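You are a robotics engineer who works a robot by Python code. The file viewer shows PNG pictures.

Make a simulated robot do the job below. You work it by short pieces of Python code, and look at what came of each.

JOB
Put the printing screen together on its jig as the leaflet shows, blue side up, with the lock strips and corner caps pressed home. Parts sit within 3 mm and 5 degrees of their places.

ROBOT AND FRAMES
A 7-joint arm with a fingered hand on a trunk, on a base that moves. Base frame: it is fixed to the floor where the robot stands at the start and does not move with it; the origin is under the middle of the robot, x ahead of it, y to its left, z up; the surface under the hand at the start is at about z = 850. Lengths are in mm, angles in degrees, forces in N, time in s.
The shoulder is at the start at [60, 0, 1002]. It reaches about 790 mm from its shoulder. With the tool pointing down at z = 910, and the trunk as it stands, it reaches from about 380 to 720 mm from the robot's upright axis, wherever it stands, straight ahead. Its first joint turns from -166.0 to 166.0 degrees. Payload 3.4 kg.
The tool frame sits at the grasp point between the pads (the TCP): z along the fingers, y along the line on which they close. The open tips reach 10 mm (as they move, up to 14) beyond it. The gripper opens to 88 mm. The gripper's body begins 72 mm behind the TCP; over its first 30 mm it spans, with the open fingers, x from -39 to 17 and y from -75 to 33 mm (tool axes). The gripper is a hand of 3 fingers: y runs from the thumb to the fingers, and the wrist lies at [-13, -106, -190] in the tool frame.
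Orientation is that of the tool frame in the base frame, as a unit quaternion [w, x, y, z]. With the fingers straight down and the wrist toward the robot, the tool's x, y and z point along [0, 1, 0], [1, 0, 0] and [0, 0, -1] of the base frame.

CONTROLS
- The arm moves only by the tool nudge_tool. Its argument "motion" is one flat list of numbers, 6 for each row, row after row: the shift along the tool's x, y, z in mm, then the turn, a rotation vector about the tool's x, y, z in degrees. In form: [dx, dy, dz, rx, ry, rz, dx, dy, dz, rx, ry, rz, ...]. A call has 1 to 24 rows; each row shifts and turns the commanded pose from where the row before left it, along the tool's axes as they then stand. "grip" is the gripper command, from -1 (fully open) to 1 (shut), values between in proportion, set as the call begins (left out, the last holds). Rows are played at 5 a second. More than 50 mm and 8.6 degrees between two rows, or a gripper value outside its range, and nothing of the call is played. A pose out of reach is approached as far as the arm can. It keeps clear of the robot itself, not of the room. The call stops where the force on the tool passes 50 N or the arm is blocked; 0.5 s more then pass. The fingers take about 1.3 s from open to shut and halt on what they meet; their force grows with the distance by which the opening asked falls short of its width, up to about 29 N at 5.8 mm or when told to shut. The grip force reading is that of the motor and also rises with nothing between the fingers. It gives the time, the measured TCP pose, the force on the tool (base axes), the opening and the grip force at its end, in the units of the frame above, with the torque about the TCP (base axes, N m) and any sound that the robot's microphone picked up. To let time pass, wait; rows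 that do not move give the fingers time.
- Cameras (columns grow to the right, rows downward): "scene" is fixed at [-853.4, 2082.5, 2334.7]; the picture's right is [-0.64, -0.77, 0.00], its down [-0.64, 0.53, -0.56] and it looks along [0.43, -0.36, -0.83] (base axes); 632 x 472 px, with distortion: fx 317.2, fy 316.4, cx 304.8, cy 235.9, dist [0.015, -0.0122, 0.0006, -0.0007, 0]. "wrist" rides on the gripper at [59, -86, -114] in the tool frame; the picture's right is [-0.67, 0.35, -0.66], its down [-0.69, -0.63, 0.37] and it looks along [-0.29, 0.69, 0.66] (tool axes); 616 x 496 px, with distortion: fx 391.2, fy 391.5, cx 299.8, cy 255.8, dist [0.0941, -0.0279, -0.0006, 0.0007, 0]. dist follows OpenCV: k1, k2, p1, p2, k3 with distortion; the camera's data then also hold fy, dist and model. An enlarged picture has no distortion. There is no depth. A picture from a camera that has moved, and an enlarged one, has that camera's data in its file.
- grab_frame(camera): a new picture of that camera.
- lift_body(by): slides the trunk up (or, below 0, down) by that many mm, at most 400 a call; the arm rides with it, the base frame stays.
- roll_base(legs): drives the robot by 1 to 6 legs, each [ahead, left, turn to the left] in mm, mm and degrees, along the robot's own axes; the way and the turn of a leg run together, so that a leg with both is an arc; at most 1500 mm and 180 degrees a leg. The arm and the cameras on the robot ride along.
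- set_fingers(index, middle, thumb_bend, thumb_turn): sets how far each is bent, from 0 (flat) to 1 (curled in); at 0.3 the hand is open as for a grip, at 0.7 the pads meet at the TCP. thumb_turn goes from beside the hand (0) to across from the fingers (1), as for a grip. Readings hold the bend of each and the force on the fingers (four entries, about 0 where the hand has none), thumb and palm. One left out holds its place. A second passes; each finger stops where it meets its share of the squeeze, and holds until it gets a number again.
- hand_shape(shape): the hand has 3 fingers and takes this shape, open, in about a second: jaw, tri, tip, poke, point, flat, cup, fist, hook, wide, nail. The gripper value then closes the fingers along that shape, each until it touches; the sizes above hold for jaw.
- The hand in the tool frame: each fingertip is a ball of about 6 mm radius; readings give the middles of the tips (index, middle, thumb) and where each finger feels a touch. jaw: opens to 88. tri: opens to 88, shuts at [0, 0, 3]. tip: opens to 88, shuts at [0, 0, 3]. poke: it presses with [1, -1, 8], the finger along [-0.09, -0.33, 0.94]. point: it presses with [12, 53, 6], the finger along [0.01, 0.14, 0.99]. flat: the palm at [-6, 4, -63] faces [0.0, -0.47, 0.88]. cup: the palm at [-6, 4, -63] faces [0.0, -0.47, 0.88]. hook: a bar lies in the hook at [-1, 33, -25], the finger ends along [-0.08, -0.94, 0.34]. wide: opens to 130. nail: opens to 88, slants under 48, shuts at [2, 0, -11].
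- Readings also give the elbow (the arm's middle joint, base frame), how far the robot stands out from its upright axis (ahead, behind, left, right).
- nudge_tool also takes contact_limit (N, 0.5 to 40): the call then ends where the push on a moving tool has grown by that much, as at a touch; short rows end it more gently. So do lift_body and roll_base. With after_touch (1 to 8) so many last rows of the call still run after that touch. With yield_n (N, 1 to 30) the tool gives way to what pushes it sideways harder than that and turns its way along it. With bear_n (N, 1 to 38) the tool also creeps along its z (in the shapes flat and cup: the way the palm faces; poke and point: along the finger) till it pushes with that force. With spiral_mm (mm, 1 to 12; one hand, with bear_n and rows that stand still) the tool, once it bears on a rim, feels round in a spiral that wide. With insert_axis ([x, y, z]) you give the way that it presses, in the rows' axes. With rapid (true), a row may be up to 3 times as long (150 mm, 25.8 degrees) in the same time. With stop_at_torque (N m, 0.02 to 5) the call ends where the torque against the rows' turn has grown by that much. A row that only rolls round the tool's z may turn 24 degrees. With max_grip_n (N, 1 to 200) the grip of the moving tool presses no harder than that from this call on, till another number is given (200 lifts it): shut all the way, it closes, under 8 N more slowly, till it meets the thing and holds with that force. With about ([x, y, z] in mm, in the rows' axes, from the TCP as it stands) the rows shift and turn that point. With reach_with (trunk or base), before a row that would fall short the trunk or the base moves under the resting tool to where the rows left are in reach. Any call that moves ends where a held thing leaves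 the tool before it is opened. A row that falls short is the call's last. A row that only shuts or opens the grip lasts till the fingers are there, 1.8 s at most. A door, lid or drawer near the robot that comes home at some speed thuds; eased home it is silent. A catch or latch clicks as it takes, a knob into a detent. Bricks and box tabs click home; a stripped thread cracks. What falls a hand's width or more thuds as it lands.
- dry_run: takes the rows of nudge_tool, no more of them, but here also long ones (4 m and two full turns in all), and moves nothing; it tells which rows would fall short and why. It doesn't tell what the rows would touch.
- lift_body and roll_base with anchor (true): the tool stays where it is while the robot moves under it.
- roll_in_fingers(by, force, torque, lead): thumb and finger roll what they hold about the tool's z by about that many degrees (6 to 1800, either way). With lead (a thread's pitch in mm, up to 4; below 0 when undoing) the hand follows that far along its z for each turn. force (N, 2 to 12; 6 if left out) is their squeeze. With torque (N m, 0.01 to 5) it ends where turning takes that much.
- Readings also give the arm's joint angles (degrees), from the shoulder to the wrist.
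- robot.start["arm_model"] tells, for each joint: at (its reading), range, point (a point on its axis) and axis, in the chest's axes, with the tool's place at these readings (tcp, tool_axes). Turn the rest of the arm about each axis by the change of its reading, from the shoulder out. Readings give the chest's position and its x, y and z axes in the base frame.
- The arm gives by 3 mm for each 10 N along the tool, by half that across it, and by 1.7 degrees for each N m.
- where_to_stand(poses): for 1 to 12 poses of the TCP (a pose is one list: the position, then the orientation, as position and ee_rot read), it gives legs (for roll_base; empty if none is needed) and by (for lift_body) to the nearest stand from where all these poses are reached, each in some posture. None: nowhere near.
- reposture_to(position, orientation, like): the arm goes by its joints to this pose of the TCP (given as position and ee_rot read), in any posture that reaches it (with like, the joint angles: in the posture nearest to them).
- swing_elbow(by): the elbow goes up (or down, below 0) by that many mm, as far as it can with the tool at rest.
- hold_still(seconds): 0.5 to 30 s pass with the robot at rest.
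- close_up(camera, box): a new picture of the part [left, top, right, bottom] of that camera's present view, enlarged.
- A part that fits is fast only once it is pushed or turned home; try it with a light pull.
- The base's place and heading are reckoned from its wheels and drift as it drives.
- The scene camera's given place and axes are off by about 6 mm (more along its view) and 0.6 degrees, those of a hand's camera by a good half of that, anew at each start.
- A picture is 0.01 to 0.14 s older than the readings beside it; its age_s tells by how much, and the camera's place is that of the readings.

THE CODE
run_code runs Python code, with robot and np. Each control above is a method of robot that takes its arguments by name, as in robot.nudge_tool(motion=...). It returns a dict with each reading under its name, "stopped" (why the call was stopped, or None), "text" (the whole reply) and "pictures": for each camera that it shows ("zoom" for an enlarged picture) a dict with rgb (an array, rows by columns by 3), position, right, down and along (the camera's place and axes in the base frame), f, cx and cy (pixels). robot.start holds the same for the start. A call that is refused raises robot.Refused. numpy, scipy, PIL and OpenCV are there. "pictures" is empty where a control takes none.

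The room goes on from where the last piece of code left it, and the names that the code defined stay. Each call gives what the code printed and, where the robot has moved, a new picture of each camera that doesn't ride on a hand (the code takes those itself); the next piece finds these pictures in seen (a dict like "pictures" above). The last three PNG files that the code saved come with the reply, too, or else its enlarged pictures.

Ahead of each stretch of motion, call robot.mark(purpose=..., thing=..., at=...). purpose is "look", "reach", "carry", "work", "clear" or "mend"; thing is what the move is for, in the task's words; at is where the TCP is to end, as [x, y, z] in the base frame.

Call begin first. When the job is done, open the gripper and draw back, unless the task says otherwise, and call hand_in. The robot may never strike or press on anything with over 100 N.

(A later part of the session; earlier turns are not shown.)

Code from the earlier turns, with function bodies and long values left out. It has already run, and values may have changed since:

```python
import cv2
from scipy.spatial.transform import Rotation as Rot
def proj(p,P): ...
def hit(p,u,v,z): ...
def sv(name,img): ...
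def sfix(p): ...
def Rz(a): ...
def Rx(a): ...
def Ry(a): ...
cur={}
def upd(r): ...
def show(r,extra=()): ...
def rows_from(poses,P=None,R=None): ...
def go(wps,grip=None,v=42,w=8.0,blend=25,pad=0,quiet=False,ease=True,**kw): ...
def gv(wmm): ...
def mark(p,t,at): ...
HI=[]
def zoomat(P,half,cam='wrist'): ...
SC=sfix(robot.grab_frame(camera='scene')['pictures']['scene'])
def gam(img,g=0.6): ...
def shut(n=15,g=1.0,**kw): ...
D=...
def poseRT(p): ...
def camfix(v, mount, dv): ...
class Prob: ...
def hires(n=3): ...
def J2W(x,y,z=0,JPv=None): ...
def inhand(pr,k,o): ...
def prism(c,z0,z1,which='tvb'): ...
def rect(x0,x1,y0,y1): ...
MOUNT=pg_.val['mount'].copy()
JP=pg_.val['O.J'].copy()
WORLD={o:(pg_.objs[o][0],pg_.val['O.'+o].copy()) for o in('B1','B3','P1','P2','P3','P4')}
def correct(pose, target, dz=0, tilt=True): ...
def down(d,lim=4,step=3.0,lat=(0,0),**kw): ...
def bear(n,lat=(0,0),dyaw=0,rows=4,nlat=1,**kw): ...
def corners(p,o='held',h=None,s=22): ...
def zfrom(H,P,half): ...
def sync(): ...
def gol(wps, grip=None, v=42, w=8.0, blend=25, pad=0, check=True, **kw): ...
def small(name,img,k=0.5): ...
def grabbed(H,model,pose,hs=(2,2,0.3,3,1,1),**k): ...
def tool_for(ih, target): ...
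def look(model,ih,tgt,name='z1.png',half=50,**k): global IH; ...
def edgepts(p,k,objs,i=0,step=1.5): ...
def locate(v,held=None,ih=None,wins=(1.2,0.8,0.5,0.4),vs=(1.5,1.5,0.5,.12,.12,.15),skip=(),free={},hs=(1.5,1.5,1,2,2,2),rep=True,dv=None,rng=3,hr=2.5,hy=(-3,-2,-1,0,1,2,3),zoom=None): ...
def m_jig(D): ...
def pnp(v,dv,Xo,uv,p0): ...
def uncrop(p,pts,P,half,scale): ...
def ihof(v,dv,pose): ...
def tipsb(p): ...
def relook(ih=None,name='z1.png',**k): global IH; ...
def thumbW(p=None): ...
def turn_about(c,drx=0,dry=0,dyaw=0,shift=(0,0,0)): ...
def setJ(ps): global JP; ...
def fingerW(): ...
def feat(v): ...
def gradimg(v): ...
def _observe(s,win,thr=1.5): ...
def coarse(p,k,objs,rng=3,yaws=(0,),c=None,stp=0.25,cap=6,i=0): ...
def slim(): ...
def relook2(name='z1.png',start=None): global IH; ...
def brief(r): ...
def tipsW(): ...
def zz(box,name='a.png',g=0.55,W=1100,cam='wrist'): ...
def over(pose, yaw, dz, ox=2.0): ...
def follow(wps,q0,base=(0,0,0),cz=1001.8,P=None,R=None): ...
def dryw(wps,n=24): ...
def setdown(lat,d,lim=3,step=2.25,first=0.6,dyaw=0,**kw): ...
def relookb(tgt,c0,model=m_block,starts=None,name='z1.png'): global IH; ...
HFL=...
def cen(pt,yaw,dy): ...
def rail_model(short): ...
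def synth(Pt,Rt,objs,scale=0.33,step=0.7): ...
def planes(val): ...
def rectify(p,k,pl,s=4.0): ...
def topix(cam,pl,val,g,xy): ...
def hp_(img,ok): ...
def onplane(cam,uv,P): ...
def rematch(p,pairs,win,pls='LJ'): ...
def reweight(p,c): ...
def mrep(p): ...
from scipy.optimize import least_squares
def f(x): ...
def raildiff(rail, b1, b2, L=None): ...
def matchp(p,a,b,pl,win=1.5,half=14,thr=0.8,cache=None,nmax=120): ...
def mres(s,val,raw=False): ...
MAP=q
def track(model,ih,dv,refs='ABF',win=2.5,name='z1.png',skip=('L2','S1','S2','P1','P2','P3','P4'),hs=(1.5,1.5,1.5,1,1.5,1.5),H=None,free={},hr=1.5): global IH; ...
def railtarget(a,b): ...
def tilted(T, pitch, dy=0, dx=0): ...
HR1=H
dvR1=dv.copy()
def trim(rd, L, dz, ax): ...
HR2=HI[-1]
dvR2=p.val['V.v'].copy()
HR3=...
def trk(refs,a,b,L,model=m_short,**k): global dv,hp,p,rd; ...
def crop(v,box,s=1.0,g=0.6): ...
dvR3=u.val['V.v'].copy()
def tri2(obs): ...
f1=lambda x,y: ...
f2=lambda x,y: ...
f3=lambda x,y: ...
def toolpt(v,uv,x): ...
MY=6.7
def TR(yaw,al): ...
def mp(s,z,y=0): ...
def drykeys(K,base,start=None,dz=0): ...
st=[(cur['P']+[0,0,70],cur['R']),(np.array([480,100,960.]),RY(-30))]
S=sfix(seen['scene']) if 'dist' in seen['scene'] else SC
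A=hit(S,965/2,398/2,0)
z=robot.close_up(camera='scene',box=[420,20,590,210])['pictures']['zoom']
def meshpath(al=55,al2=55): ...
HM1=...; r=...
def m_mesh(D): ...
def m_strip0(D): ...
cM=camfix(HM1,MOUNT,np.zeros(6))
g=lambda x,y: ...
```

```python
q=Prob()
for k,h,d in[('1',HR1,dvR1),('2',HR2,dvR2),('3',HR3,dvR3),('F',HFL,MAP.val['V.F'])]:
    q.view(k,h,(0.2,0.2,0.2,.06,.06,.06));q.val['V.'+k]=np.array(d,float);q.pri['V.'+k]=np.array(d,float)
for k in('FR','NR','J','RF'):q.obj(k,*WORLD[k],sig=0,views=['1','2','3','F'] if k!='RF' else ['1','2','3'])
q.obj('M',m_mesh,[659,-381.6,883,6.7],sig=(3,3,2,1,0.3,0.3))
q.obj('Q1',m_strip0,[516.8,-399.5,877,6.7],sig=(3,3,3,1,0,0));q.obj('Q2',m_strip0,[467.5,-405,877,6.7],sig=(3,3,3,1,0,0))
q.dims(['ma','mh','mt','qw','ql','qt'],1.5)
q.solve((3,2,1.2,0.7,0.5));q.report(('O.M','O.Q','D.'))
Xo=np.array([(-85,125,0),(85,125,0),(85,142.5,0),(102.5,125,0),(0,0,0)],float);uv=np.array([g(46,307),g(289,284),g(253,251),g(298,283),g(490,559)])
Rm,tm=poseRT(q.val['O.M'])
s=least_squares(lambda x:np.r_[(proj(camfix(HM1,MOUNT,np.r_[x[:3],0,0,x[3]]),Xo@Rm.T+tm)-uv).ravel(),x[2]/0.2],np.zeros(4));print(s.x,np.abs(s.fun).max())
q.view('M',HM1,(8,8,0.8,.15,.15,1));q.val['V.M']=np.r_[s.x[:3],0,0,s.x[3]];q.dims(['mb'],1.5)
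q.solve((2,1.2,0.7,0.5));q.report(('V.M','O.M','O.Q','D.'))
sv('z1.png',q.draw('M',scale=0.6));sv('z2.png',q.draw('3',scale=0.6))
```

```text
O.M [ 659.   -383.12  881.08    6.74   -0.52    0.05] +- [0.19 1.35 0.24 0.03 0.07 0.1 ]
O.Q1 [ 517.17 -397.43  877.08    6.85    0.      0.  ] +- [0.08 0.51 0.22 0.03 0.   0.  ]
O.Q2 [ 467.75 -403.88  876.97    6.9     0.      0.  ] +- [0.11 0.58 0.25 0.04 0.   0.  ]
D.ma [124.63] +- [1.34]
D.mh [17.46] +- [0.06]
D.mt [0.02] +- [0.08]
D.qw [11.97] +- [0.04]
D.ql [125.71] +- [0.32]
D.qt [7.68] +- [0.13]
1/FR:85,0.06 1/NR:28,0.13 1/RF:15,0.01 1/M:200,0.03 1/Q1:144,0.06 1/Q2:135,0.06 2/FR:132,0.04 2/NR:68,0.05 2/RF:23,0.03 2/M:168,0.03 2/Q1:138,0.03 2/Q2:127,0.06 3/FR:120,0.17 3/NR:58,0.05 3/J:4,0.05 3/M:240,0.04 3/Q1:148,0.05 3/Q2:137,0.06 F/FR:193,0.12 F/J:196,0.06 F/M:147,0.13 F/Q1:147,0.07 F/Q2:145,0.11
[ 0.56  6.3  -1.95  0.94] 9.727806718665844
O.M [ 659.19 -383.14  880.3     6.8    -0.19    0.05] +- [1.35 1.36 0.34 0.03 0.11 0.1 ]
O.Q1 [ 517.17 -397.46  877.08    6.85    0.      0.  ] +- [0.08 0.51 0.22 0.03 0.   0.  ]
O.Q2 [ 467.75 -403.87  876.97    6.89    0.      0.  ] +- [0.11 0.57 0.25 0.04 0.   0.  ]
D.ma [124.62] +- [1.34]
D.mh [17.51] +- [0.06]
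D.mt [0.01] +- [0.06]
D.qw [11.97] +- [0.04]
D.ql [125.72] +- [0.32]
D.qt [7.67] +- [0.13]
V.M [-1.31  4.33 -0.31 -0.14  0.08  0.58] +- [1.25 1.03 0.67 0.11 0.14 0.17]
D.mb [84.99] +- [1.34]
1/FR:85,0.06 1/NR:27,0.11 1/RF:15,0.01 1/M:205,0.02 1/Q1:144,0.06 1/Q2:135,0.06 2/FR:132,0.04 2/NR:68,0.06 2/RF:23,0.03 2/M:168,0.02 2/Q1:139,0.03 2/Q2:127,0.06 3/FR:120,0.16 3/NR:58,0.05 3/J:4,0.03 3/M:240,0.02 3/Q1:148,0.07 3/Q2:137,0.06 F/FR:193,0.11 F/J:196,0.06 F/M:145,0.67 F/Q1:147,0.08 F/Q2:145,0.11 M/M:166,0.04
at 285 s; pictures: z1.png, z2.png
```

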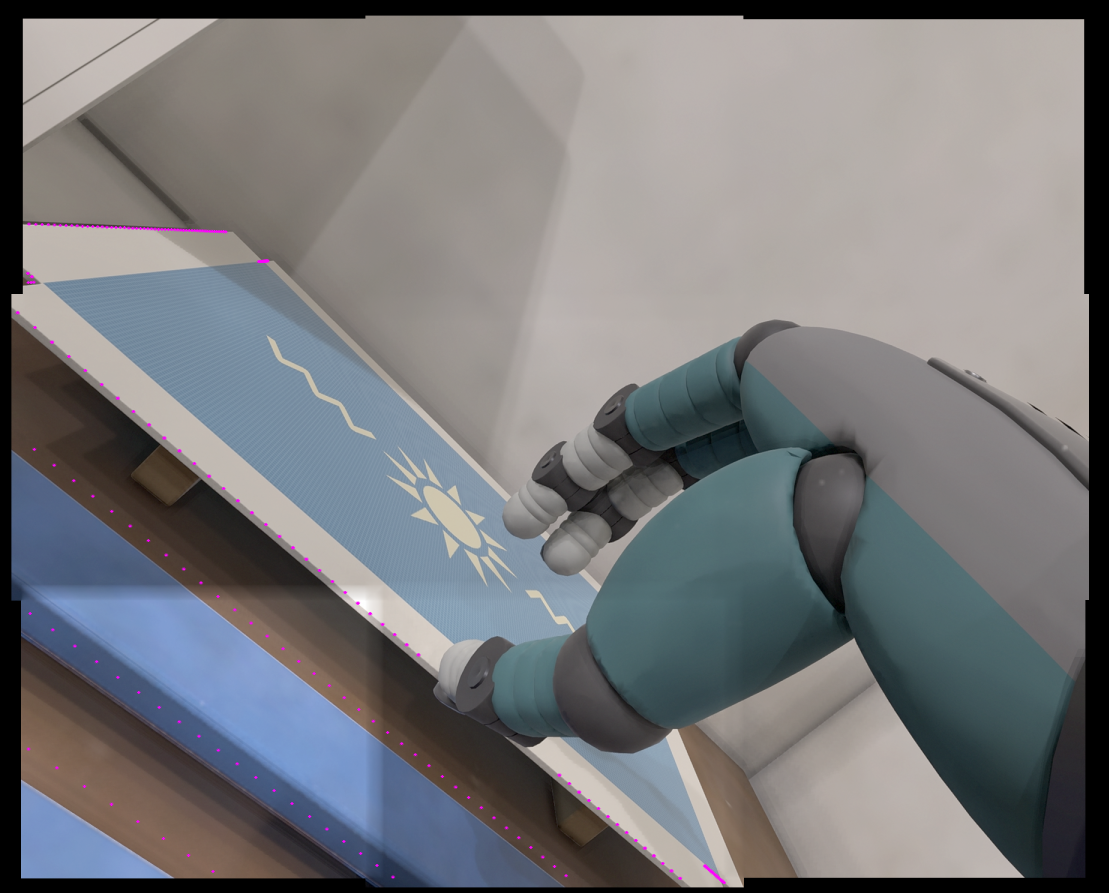

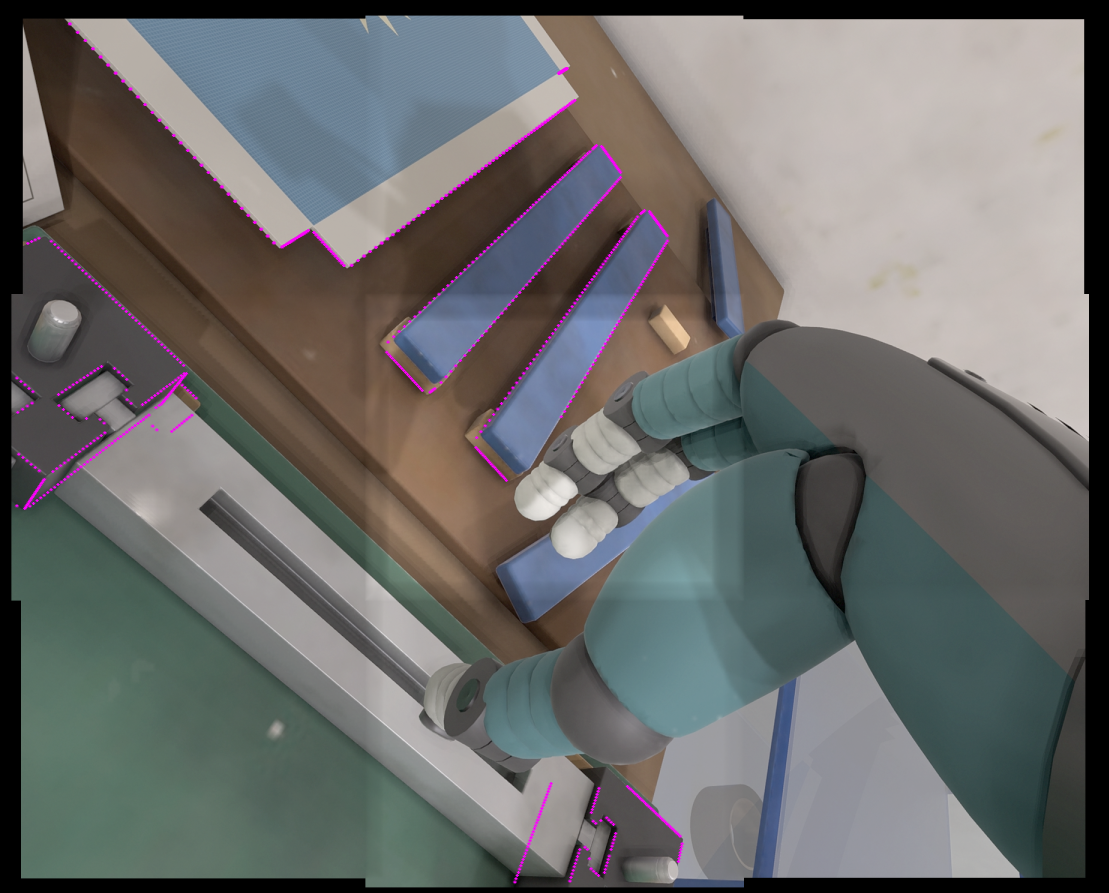

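```python
D.update(qw=12.,ql=125.7,qt=7.7,ma=125.,mb=85.,mh=17.5,mt=2.)
q0=q;q=Prob()
for k,h,d in[('1',HR1,dvR1),('2',HR2,dvR2),('3',HR3,dvR3),('F',HFL,MAP.val['V.F'])]:
    q.view(k,h,(0.2,0.2,0.2,.06,.06,.06));q.val['V.'+k]=q0.val['V.'+k].copy();q.pri['V.'+k]=np.array(d,float)
for k in('FR','NR','RF'):q.obj(k,*WORLD[k],sig=0,views=['1','2','3','F'] if k!='RF' else ['1','2','3'])
q.obj('M',m_mesh,[659.1,-383,882.7,6.8],sig=(3,3,2,1,0.01,0.01))
for k in('Q1','Q2'):q.obj(k,m_strip0,q0.val['O.'+k],sig=(3,3,3,1,0,0))
q.dims(['ma','mh'],1.5)
q.solve((1.0,0.7,0.5));q.dims(['mt','qw','ql','qt'],0.4);q.solve((0.5,0.4));q.report(('O.M','O.Q','D.'))
Rm,tm=poseRT(q.val['O.M']);a_=q.val['D.ma'][0]
R1,t1=poseRT(q.val['O.Q1']);R2,t2=poseRT(q.val['O.Q2'])
def f(x):
    c=camfix(HM1,MOUNT,np.r_[x[:3],x[5],x[6],x[3]]);b=x[4];sh=b-85
    Xo=np.array([(-85,a_,0),(85+2*sh,a_,0),(85+2*sh,a_+17.5,0),(102.5+2*sh,a_,0),(sh,0,0)],float)
    r=list((proj(c,Xo@Rm.T+tm)-uv).ravel())
    for (R_,t_,ps) in[(R1,t1,[(12,488),(400,790),(610,958)]),(R2,t2,[(24,847),(185,950)])]:
        for p_ in ps:r.append(((R_.T@(hit(c,*g(*p_),t_[2]-0.3)-t_))[0]-11.8)*8)
    return np.r_[r,x[5:]/0.05]
s=least_squares(f,[0,4,0,0.6,85,0,0]);print(s.x,s.fun.round(1))
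```

```text
O.M [ 659.19 -383.26  882.32    6.83   -0.     -0.  ] +- [0.11 0.37 0.14 0.03 0.01 0.01]
O.Q1 [ 517.21 -397.41  876.97    6.86    0.      0.  ] +- [0.09 0.42 0.19 0.03 0.   0.  ]
O.Q2 [ 467.78 -403.97  876.86    6.91    0.      0.  ] +- [0.11 0.49 0.22 0.04 0.   0.  ]
D.ma [125.57] +- [0.24]
D.mh [17.55] +- [0.05]
D.mt [1.76] +- [0.09]
D.qw [11.97] +- [0.03]
D.ql [125.69] +- [0.24]
D.qt [7.71] +- [0.12]
1/FR:84,0.05 1/NR:27,0.12 1/RF:15,0.01 1/M:281,0.07 1/Q1:140,0.05 1/Q2:135,0.06 2/FR:132,0.04 2/NR:68,0.05 2/RF:23,0.02 2/M:207,0.06 2/Q1:137,0.02 2/Q2:127,0.06 3/FR:117,0.15 3/NR:58,0.05 3/M:348,0.07 3/Q1:148,0.06 3/Q2:137,0.06 F/FR:220,0.11 F/M:288,0.09 F/Q1:147,0.06 F/Q2:145,0.12
[ 2.68  8.25 -1.01  0.47 87.31  0.06 -0.02] [ 0.2  0.9 -3.1 -0.8  1.8  0.3  0.1 -0.9  1.  -0.8 -2.6  4.  -1.2 -0.  -0.   1.3 -0.4]
at 285 s; pictures: none, as the robot has not moved
```

```python
D['mb']=85.6;q.val['O.M'][:3]+=Rz(6.83)@[0.6,0,0]
q.view('M',HM1,(8,8,0.8,.15,.15,1));q.val['V.M']=np.r_[s.x[:3],s.x[5],s.x[6],s.x[3]];q.dims(['mb'],0.3)
q.solve((1.5,1.0,0.7,0.5));q.report(('V.M','O.M','O.Q','D.'))
sv('z1.png',q.draw('M',scale=0.65))
```

```text
O.M [ 659.85 -383.17  882.34    6.83   -0.     -0.  ] +- [0.3  0.35 0.13 0.03 0.01 0.01]
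O.Q1 [ 517.2  -397.49  876.96    6.86    0.      0.  ] +- [0.09 0.39 0.16 0.03 0.   0.  ]
O.Q2 [ 467.77 -403.95  876.9     6.9     0.      0.  ] +- [0.11 0.46 0.19 0.04 0.   0.  ]
D.ma [125.59] +- [0.22]
D.mh [17.51] +- [0.04]
D.mt [1.77] +- [0.07]
D.qw [11.97] +- [0.03]
D.ql [125.68] +- [0.23]
D.qt [7.76] +- [0.11]
V.M [ 2.44  7.77 -0.56 -0.    0.07  0.54] +- [0.33 0.42 0.22 0.05 0.06 0.08]
D.mb [85.69] +- [0.27]
1/FR:85,0.05 1/NR:28,0.13 1/RF:15,0.01 1/M:281,0.07 1/Q1:144,0.05 1/Q2:135,0.07 2/FR:132,0.05 2/NR:69,0.04 2/RF:23,0.01 2/M:207,0.06 2/Q1:138,0.02 2/Q2:127,0.06 3/FR:123,0.17 3/NR:58,0.05 3/M:357,0.07 3/Q1:148,0.06 3/Q2:137,0.06 F/FR:220,0.11 F/M:287,0.08 F/Q1:147,0.06 F/Q2:145,0.10 M/M:391,0.11 M/Q1:53,0.03 M/Q2:5,0.19
at 285 s; pictures: z1.png
```

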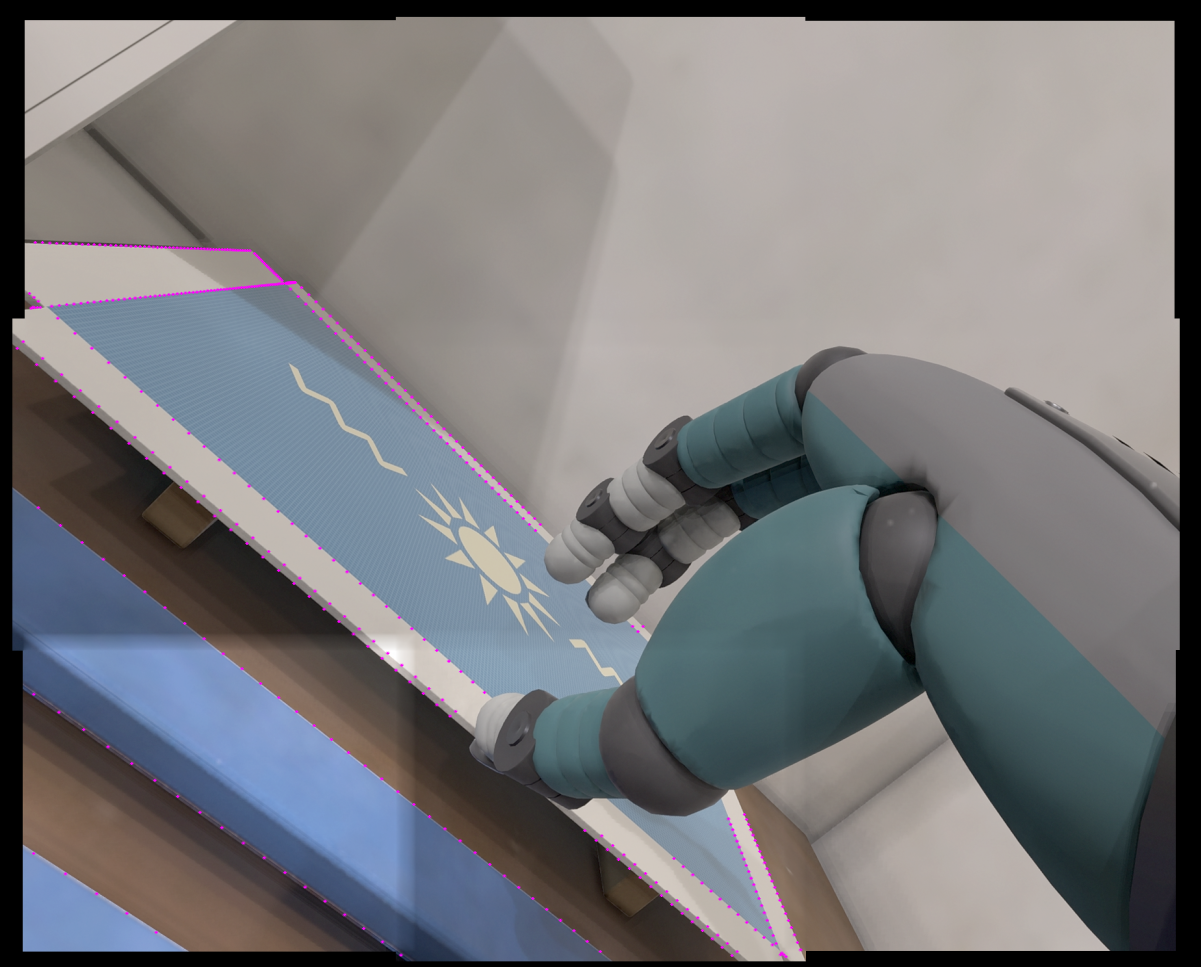

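```python
for k in('ma','mb','mh','mt','qw','ql','qt'):D[k]=float(q.val['D.'+k][0])
WORLD['M']=(m_mesh,q.val['O.M'].copy())
for k in('Q1','Q2'):WORLD[k]=(m_strip0,q.val['O.'+k].copy())
dv=q.val['V.M'].copy();MY=WORLD['M'][1][3];ME=WORLD['M'][1][:3]-Rz(MY)@[D['mb']+D['mh'],0,0]
TH=np.array([0,-23.7,2.8])
def bythumb(s,z,al,dv,y=1.0):
    R=TR(MY-dv[5],al);return mp(s,z,y)-Rz(dv[5])@R@TH-dv[:3],R
def where(p):
    v=p.views['v'][0];x=p.val['V.v'];Rv=Rot.from_rotvec(x[3:],degrees=True).as_matrix()
    T=(np.array(cur['r']['fingertips'])@(Rv@v['tR']).T+v['tP']+x[:3]-[ME[0],ME[1],0])@Rz(MY);print('tips (s,y,z)',T.round(1).tolist(),'nominal thumb',((Rv@v['tR']@TH+v['tP']+x[:3]-[ME[0],ME[1],0])@Rz(MY)).round(1),cur['r'].get('touch'))
SKM=('J','NR','NL','FR','FL','RF','RN','RR','RL','P1','P2','P3','P4')
P,R=bythumb(-12,884,66,dv)
mark('reach','mesh',bythumb(7,867.5,57,dv)[0])
r=go([(P,R)],v=10,w=3,pad=1,grip=gv(35))
H=hires();p=locate(H,dv=dv,skip=SKM,rng=2,vs=(1.5,1.5,1,.12,.12,.2));where(p)
sv('z1.png',p.draw('v',scale=0.6))
```

```text
t 286.6 P [566.5, -400.4, 894.8] yaw 6.33 tilt [  2.46 -23.73] F [-1.0, -1.1, -0.5] T [-0.02, 0.02, -0.05] w 34.0 gf 0.0 stop: None
   | joints allow a turn about the tool's z of: [10.0, 0.0]
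V.v [ 1.57  7.17 -0.74  0.02  0.04  0.63] +- [0.17 0.26 0.13 0.05 0.05 0.07]
v/M:357,0.09 v/Q1:40,0.25
tips (s,y,z) [[32.8, 6.1, 899.8], [33.3, -7.9, 900.6], [-10.4, 0.6, 881.8]] nominal thumb [-10.    0.8 882. ] None
at 287 s; pictures: scene, z1.png
```

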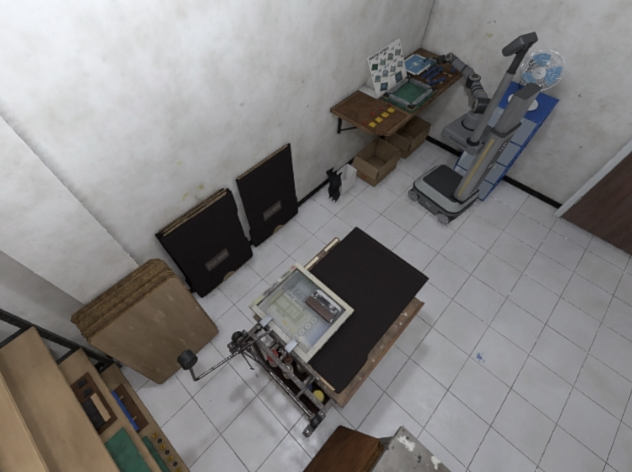

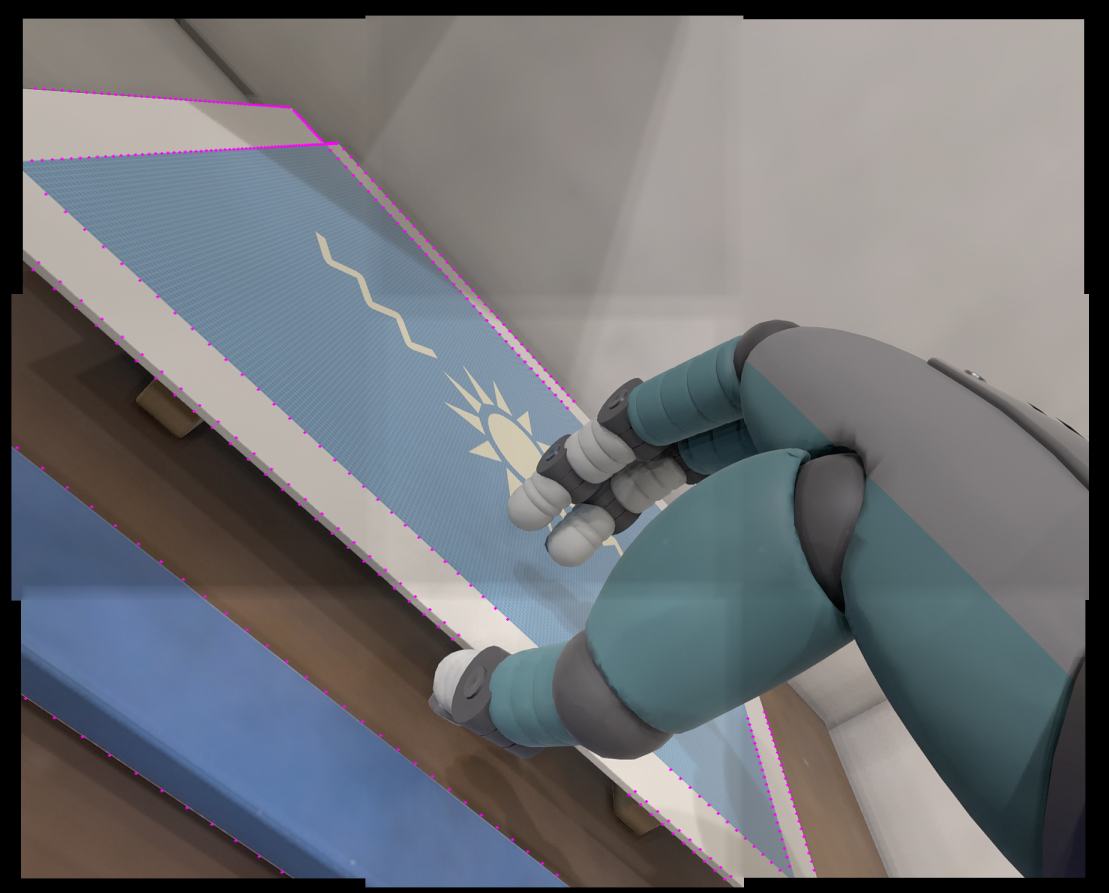

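```python
dv=p.val['V.v'].copy();print(cur['r']['joint angles'],cur['r']['elbow'])
Wg=[bythumb(-5.0,874,66,dv),bythumb(1.5,869.7,61,dv),bythumb(7,867.8,57,dv)]
K=[(P-dv[:3],R) for P,R in meshpath(57,57)[2:]]
Pc,Rc=sync();t=robot.dry_run(motion=rows_from(Wg+K,Pc,Rc))['text'].split('\nfingertips')[0];print(t)
if t.startswith('every'):
    r=go(Wg,v=4,w=1.8,pad=1,blend=2,contact_limit=4)
    H=hires();p=locate(H,dv=dv,skip=SKM,rng=2,vs=(1.5,1.5,1,.12,.12,.2),free={'M':(2,0.5,0.5,0.7,0.3,0.3)});where(p)
    sv('z1.png',p.draw('v',scale=0.6))
```

```text
[47.1, 83.6, 85.2, 33.1, -51.1, 37.9, -36.8] [103.8, -318.4, 1005.6]
every row is in reach
t 288.7 P [578.1, -399.4, 885.0] yaw 6.15 tilt [  3.55 -32.39] F [0.4, 0.5, 0.6] T [-0.05, -0.02, 0.0] w 34.0 gf 0.0 stop: None
   | joints allow a turn about the tool's z of: [0.0, -10.0]
V.v [ 1.92  6.78 -0.64  0.03  0.05  0.65] +- [0.47 0.6  0.31 0.1  0.11 0.16]
O.M [ 659.85 -383.24  882.43    6.76   -0.04    0.01] +- [0.57 0.48 0.34 0.2  0.11 0.12]
v/M:350,0.10 v/Q1:35,0.02
tips (s,y,z) [[43.8, 5.4, 893.3], [44.2, -8.6, 894.2], [3.9, -0.1, 868.9]] nominal thumb [  4.3   0.1 869.2] None
at 289 s; pictures: scene, z1.png
```

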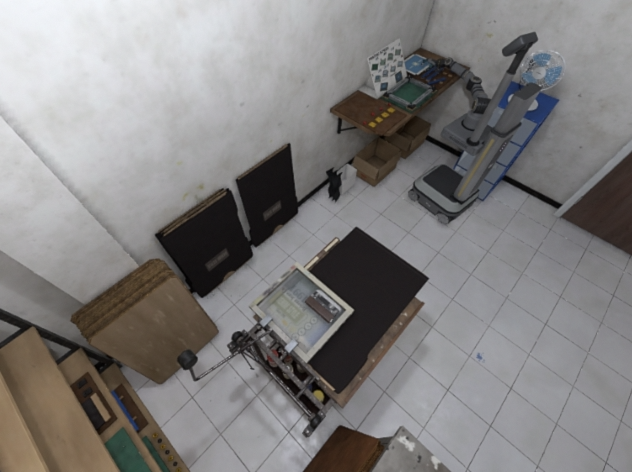

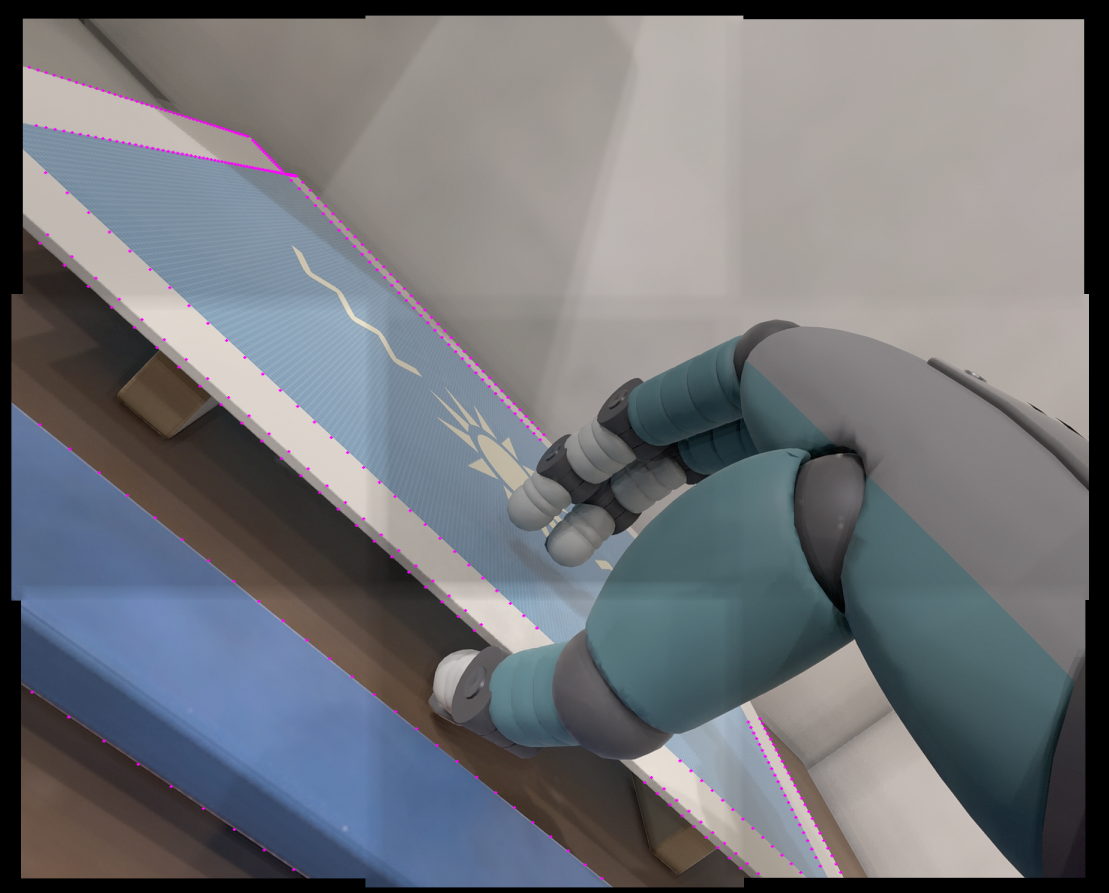

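```python
dv=p.val['V.v'].copy()
P,R=bythumb(7.3,867.3,55.5,dv)
r=go([(P,R)],v=4,w=1.8,contact_limit=4)
r=shut(7);brief(r)
H=hires();p=locate(H,dv=dv,skip=SKM,rng=2,vs=(1.5,1.5,1,.12,.12,.2),free={'M':(4,1.5,2,1.5,1,1.5)},wins=(2.5,1.5,0.8,0.5));where(p)
sv('z1.png',p.draw('v',scale=0.6))
```

```text
t 289.7 P [582.2, -396.3, 884.2] yaw 6.13 tilt [  3.67 -34.72] F [-0.7, 0.4, -0.7] T [-0.02, 0.02, 0.0] w 34.0 gf 0.3 stop: None
   | joints allow a turn about the tool's z of: [0.0, -10.0]
t 291.0 P [580.4, -398.4, 884.3] yaw 6.25 tilt [  3.73 -35.1 ] F [1.2, 0.4, 1.7] T [0.03, -0.31, -0.03] w 21.1 gf 7.2 stop: None
   | mean force: [-0.13, -0.12, 0.16]
   | finger forces: [5.5, 4.2, 0.0, 0.0, 8.3, 0.0]
   | fingertips: [[4.0, 15.1, 3.8], [-8.5, 15.8, 3.2], [1.1, -15.7, 2.1]]
   | touch: [[7.7, 15.0, 10.6], [-10.4, 14.6, 10.3], [0.0, -17.7, -12.0]]
   | joints allow a turn about the tool's z of: [0.0, -10.0]
t 291.0 F [1.2, 0.4, 1.7] T [0.03, -0.31, -0.03] ff [5.5, 4.2] 8.3 bend [0.61, 0.61, 0.6, 1.0] tips [[4.0, 15.1, 3.8], [-8.5, 15.8, 3.2], [1.1, -15.7, 2.1]] touch [[7.7, 15.0, 10.6], [-10.4, 14.6, 10.3], [0.0, -17.7, -12.0]] None
V.v [ 2.21  7.23 -0.96  0.05  0.05  0.62] +- [0.58 1.09 0.37 0.11 0.12 0.17]
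O.M [ 660.26 -383.08  883.2     6.24   -0.25    0.42] +- [0.77 1.09 0.44 0.23 0.13 0.13]
v/M:282,0.08 v/Q1:34,0.02
tips (s,y,z) [[40.1, 5.1, 888.9], [40.3, -7.4, 889.8], [14.0, 2.2, 872.5]] nominal thumb [  7.8   1.1 867.3] [[7.7, 15.0, 10.6], [-10.4, 14.6, 10.3], [0.0, -17.7, -12.0]]
at 291 s; pictures: scene, z1.png
```

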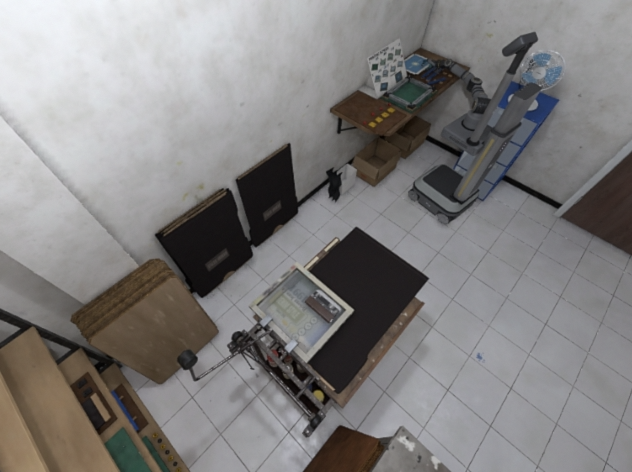

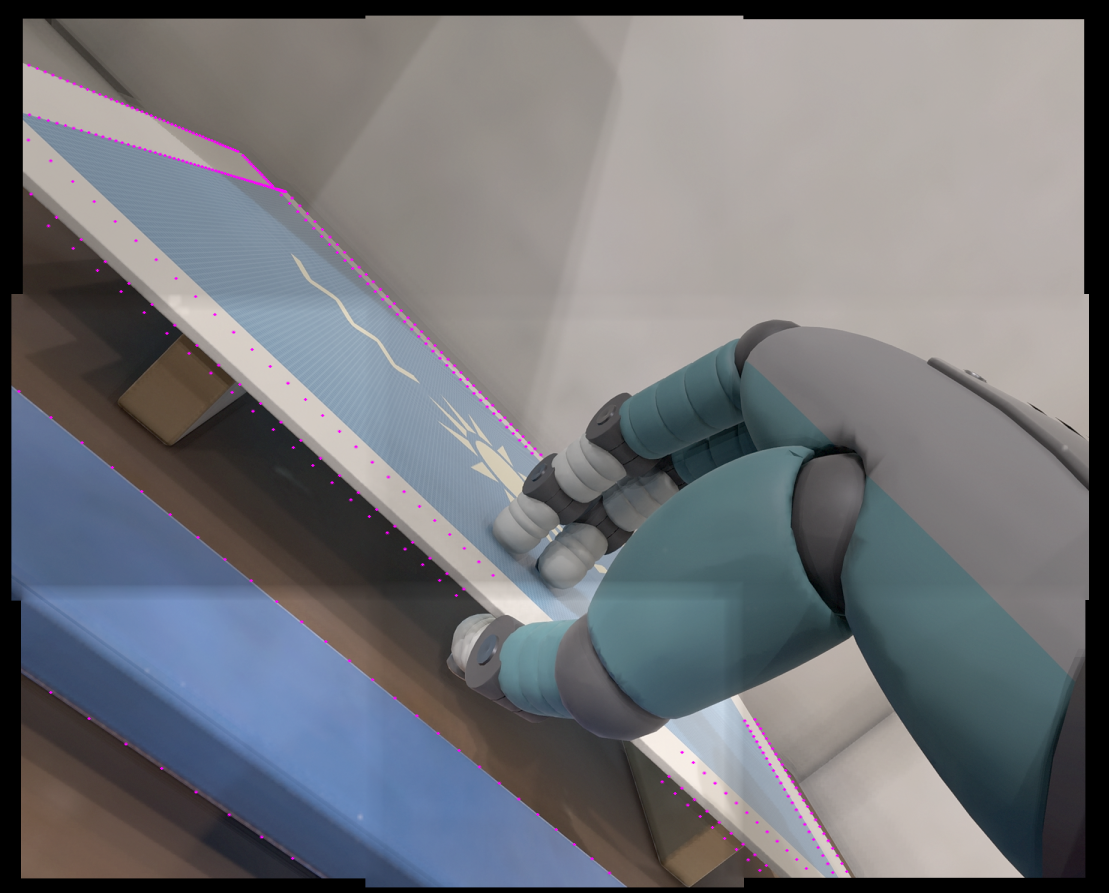

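```python
dv=p.val['V.v'].copy()
mark('carry','mesh',J2W(-85,0,40))
r=go([(cur['P']+[0,0,75],cur['R'])],v=12,pad=1,max_grip_n=10,grip=1.0);brief(r)
H=hires()
sv('z1.png',cv2.resize(gam(H['rgb'],0.7),None,fx=0.5,fy=0.5,interpolation=cv2.INTER_AREA))
z=zoomat([620,-390,930],220,'scene');sv('z2.png',cv2.resize(gam(z['rgb'],0.7),None,fx=1.6,fy=1.6,interpolation=cv2.INTER_CUBIC))
```

```text
t 293.1 P [581.1, -396.5, 956.9] yaw 6.21 tilt [  3.78 -34.82] F [0.4, 0.1, -0.7] T [-0.01, -0.08, -0.01] w 10.4 gf 10.2 stop: None
   | touch: [[4.4, 3.1, 4.1], -, [0.4, -7.2, -8.1]]
   | joints allow a turn about the tool's z of: [0.0, 0.0]
t 293.1 F [0.4, 0.1, -0.7] T [-0.01, -0.08, -0.01] ff [4.2, 0.3] 4.8 bend [0.7, 0.7, 0.65, 1.0] tips [[4.9, 6.8, 2.6], [-9.4, 8.2, 1.5], [-0.3, -6.7, 0.1]] touch [[4.4, 3.1, 4.1], None, [0.4, -7.2, -8.1]] None
at 293 s; pictures: scene, z1.png, z2.png
```

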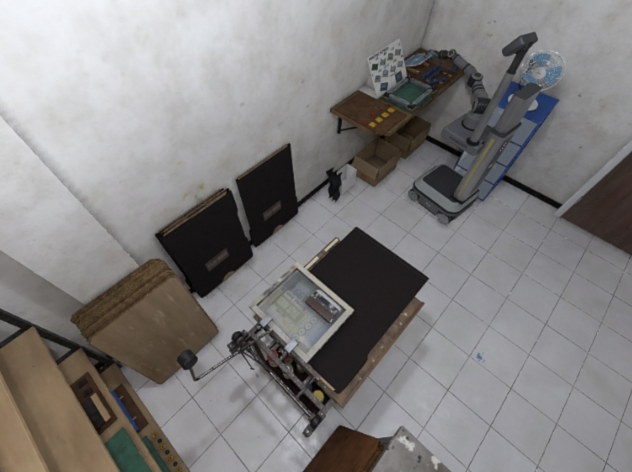

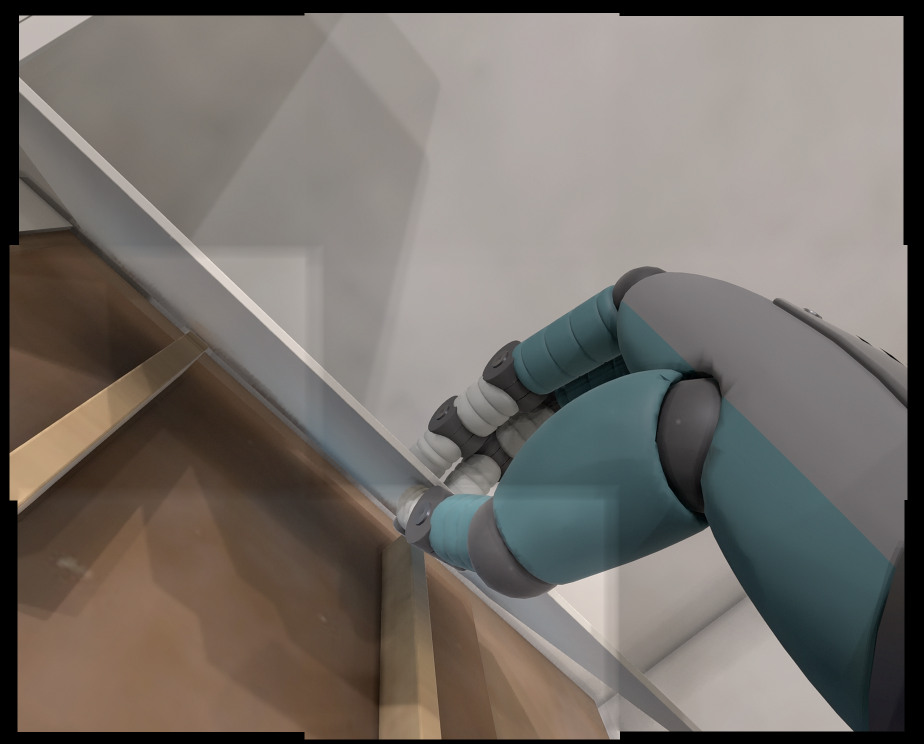

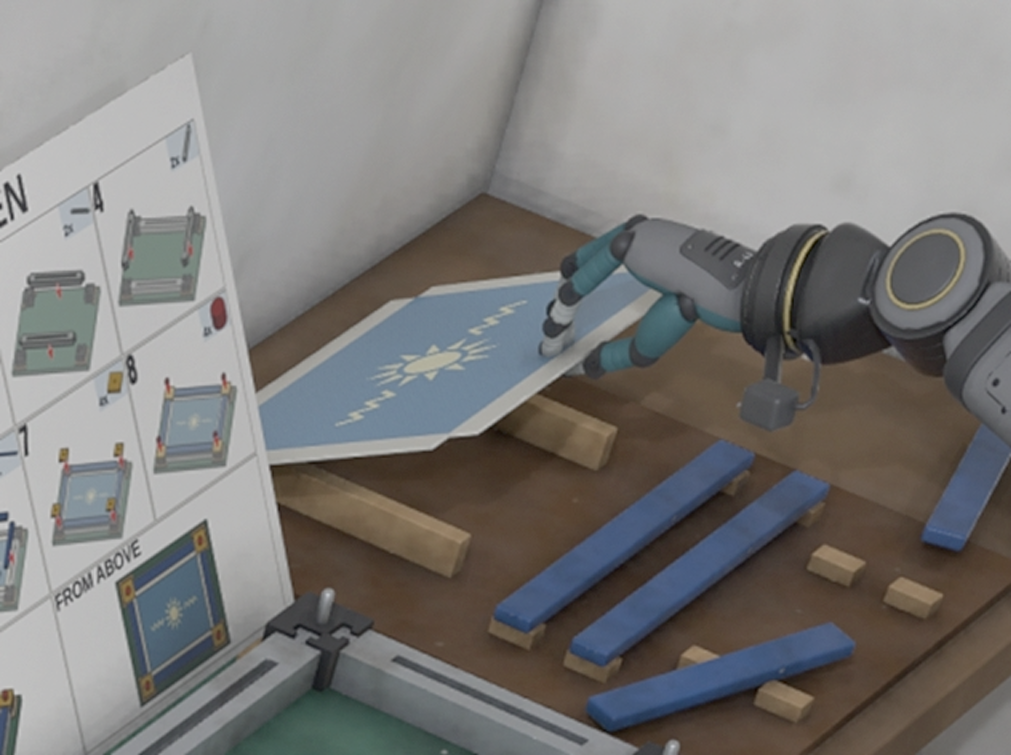

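```python
Rp=cur['R'].copy()
W=[(mp(12,1020)-dv[:3],Rp),(mp(-25,1075)-dv[:3],Rp)]
r=gol(W,v=16,pad=2,max_grip_n=24,grip=1.0,blend=12);brief(r)
H=hires();HM2=H
sv('z1.png',cv2.resize(gam(H['rgb'],0.7),None,fx=0.5,fy=0.5,interpolation=cv2.INTER_AREA))
z=zoomat([580,-390,980],240,'scene');sv('z2.png',cv2.resize(gam(z['rgb'],0.7),None,fx=1.6,fy=1.6,interpolation=cv2.INTER_CUBIC))
```

```text
t 295.6 P [532.5, -407.2, 1076.6] yaw 6.23 tilt [  3.71 -34.74] F [-0.8, -0.3, 0.2] T [0.01, 0.01, 0.01] w 3.0 gf 23.3 stop: None
   | mean force: [-0.08, -0.17, -0.59]
   | touch: [[5.2, 0.9, 1.4], [-12.2, 2.2, 1.6], [-0.5, 0.0, 1.4]]
   | joints allow a turn about the tool's z of: [80.0, -10.0]
   aim [ 530.35 -405.63 1075.96] rows 12 joints [57.9, 69.2, 93.0, 42.8, -47.2, 40.3, -30.6]
t 295.6 F [-0.8, -0.3, 0.2] T [0.01, 0.01, 0.01] ff [13.2, 7.6] 21.0 bend [0.71, 0.71, 0.69, 1.0] tips [[4.9, 3.8, 3.4], [-11.3, 6.1, 1.9], [-1.1, -3.4, 0.3]] touch [[5.2, 0.9, 1.4], [-12.2, 2.2, 1.6], [-0.5, 0.0, 1.4]] None
at 296 s; pictures: scene, z1.png, z2.png
```

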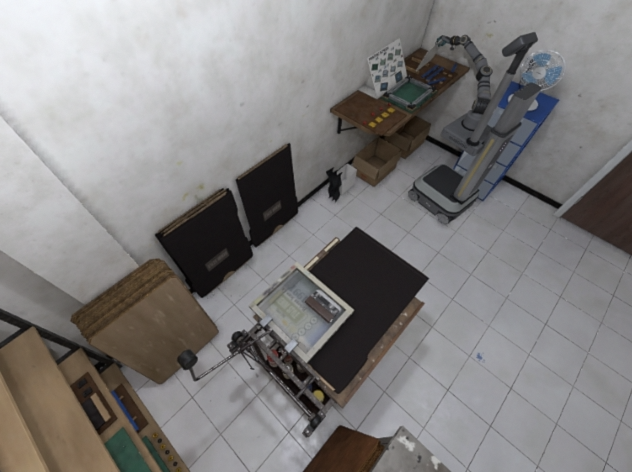

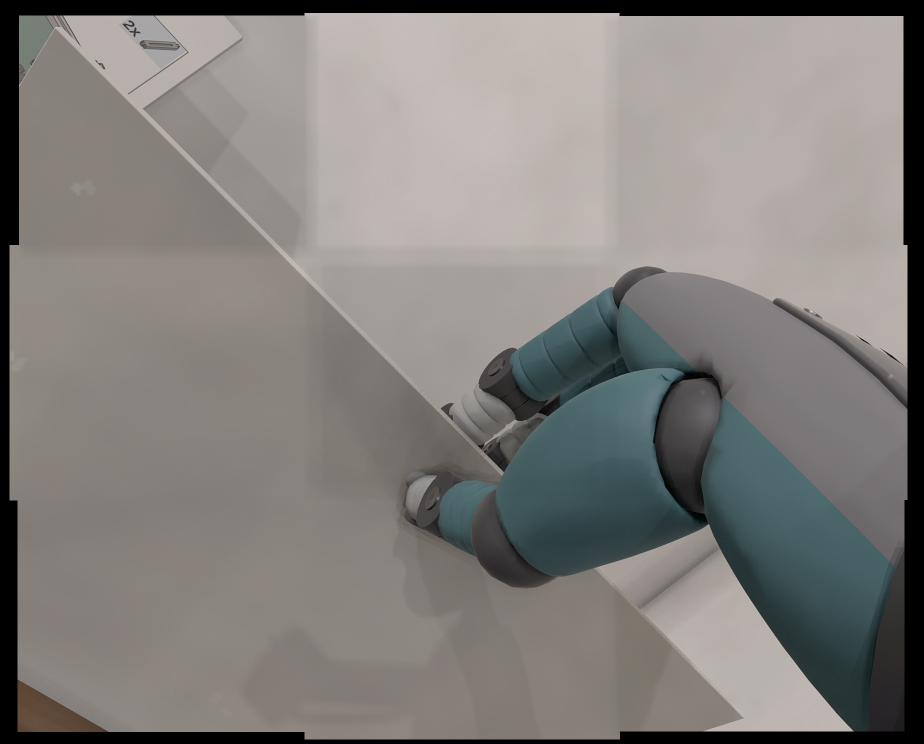

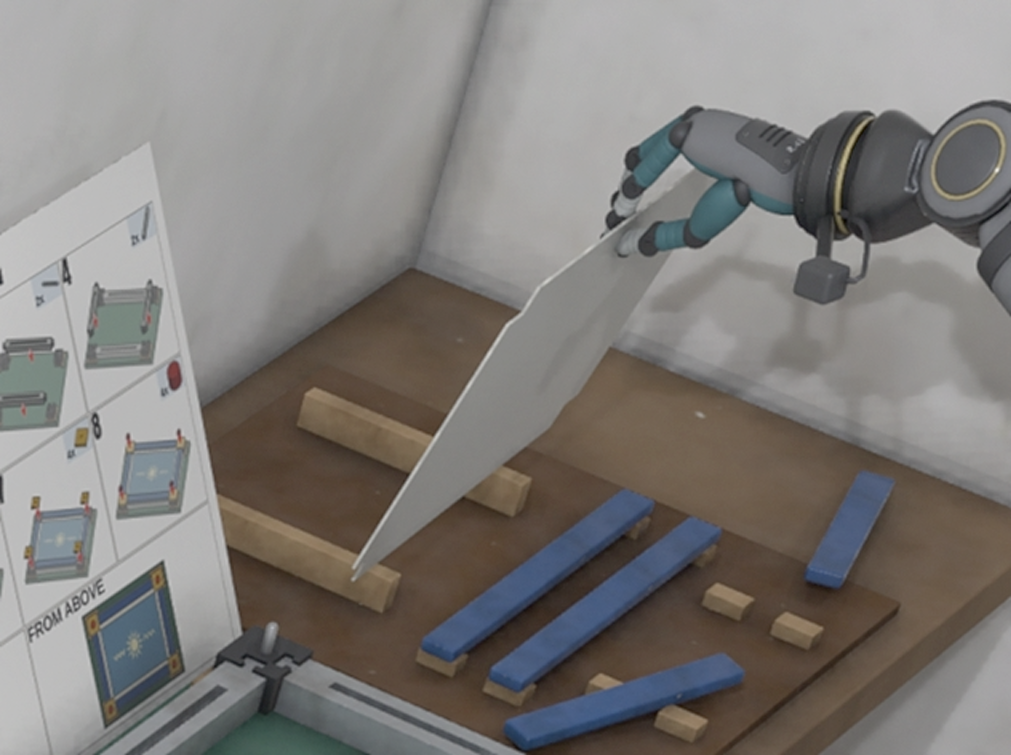

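```python
def RT2pose(R,t):
    # R = tilt * Rz(yaw) with the tilt's axis horizontal
    n=R[:,2];ax=np.cross([0,0,1],n);rv=ax/ (np.linalg.norm(ax)+1e-12)*np.arccos(np.clip(n[2],-1,1));Ry_=Rot.from_rotvec(rv).as_matrix().T@R
    return np.r_[t,np.degrees(np.arctan2(Ry_[1,0],Ry_[0,0])),np.degrees(rv[:2])]
relpose=RT2pose
Lm=D['mb']+D['mh']
cam=camfix(HM2,MOUNT,dv);O=HM2['tP']+dv[:3];Rt_=Rz(dv[5])@HM2['tR']
def f(x):
    R,t=poseRT(x);r=list((proj(cam,np.array([[-Lm,D['ma'],-D['mt']],[-Lm,-D['ma'],-D['mt']]])@R.T+t)-np.array([(57,29),(743,718)])/0.5).ravel())
    a,b=proj(cam,np.array([[Lm,60,-1.8],[Lm,0,-1.8]])@R.T+t);n=np.array([b[1]-a[1],a[0]-b[0]]);n/=np.linalg.norm(n)
    r+=[n@(np.array(u)/0.5-a) for u in[(18,679),(107,731)]]
    c=R.T@(O+Rt_@[-1.5,0.9,1.4]-t);r.append((c[2]+0.9)*5);return r
R0=Rz(6.8)@Ry(62);s=least_squares(f,RT2pose(R0,O+R0@[88,0,0]));print(s.x,s.fun.round(1))
zs=zoomat([580,-390,980],240,'scene')
p=Prob();p.view('v',HM2,0);p.val['V.v']=dv.copy();p.obj('held',m_mesh,s.x,sig=(3,3,3,3,3,3));p.solve((2,1,0.6));p.report()
def meshinfo(ps):
    R,t=poseRT(ps);Rj_,tj=poseRT(JP);th=np.degrees(np.arcsin(-R[2,0]))
    c=(np.array([[Lm,D['ma'],-D['mt']],[Lm,-D['ma'],-D['mt']],[-Lm,D['ma'],-D['mt']],[-Lm,-D['ma'],-D['mt']]])@R.T+t-tj)@Rj_
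    print('theta %.1f'%th,'jig frame farL,farR,nearL,nearR',c.round(1).tolist());return c
hp=p.val['O.held'].copy();meshinfo(hp);R,t=poseRT(hp);print('pinch in mesh',R.T@(O+Rt_@[-1.5,0.9,1.4]-t));IH=inhand(p,'v','held')
sv('z1.png',p.draw('v',scale=0.5))
u=Prob();u.view('s',zs,0);u.obj('held',m_mesh,hp,sig=0)
for k in('Q1','Q2','FR'):u.obj(k,*WORLD[k],sig=0)
sv('z2.png',u.draw('s',scale=1.6,step=4))
```

```text
[ 561.2  -398.38  993.78    9.23  -11.19   72.51] [-0.  -0.   0.   0.1  0.2 -0.2 -0.1]
O.held [ 560.74 -398.39  994.03    9.46  -11.48   72.37] +- [0.58 0.68 0.34 0.98 0.98 0.4 ]
v/held:99,0.05
theta 73.3 jig frame farL,farR,nearL,nearR [[110.9, -256.2, 27.6], [118.4, -507.3, 25.7], [51.6, -259.4, 225.3], [59.0, -510.5, 223.4]]
pinch in mesh [-84.63   1.63  -0.4 ]
at 296 s; pictures: z1.png, z2.png
```

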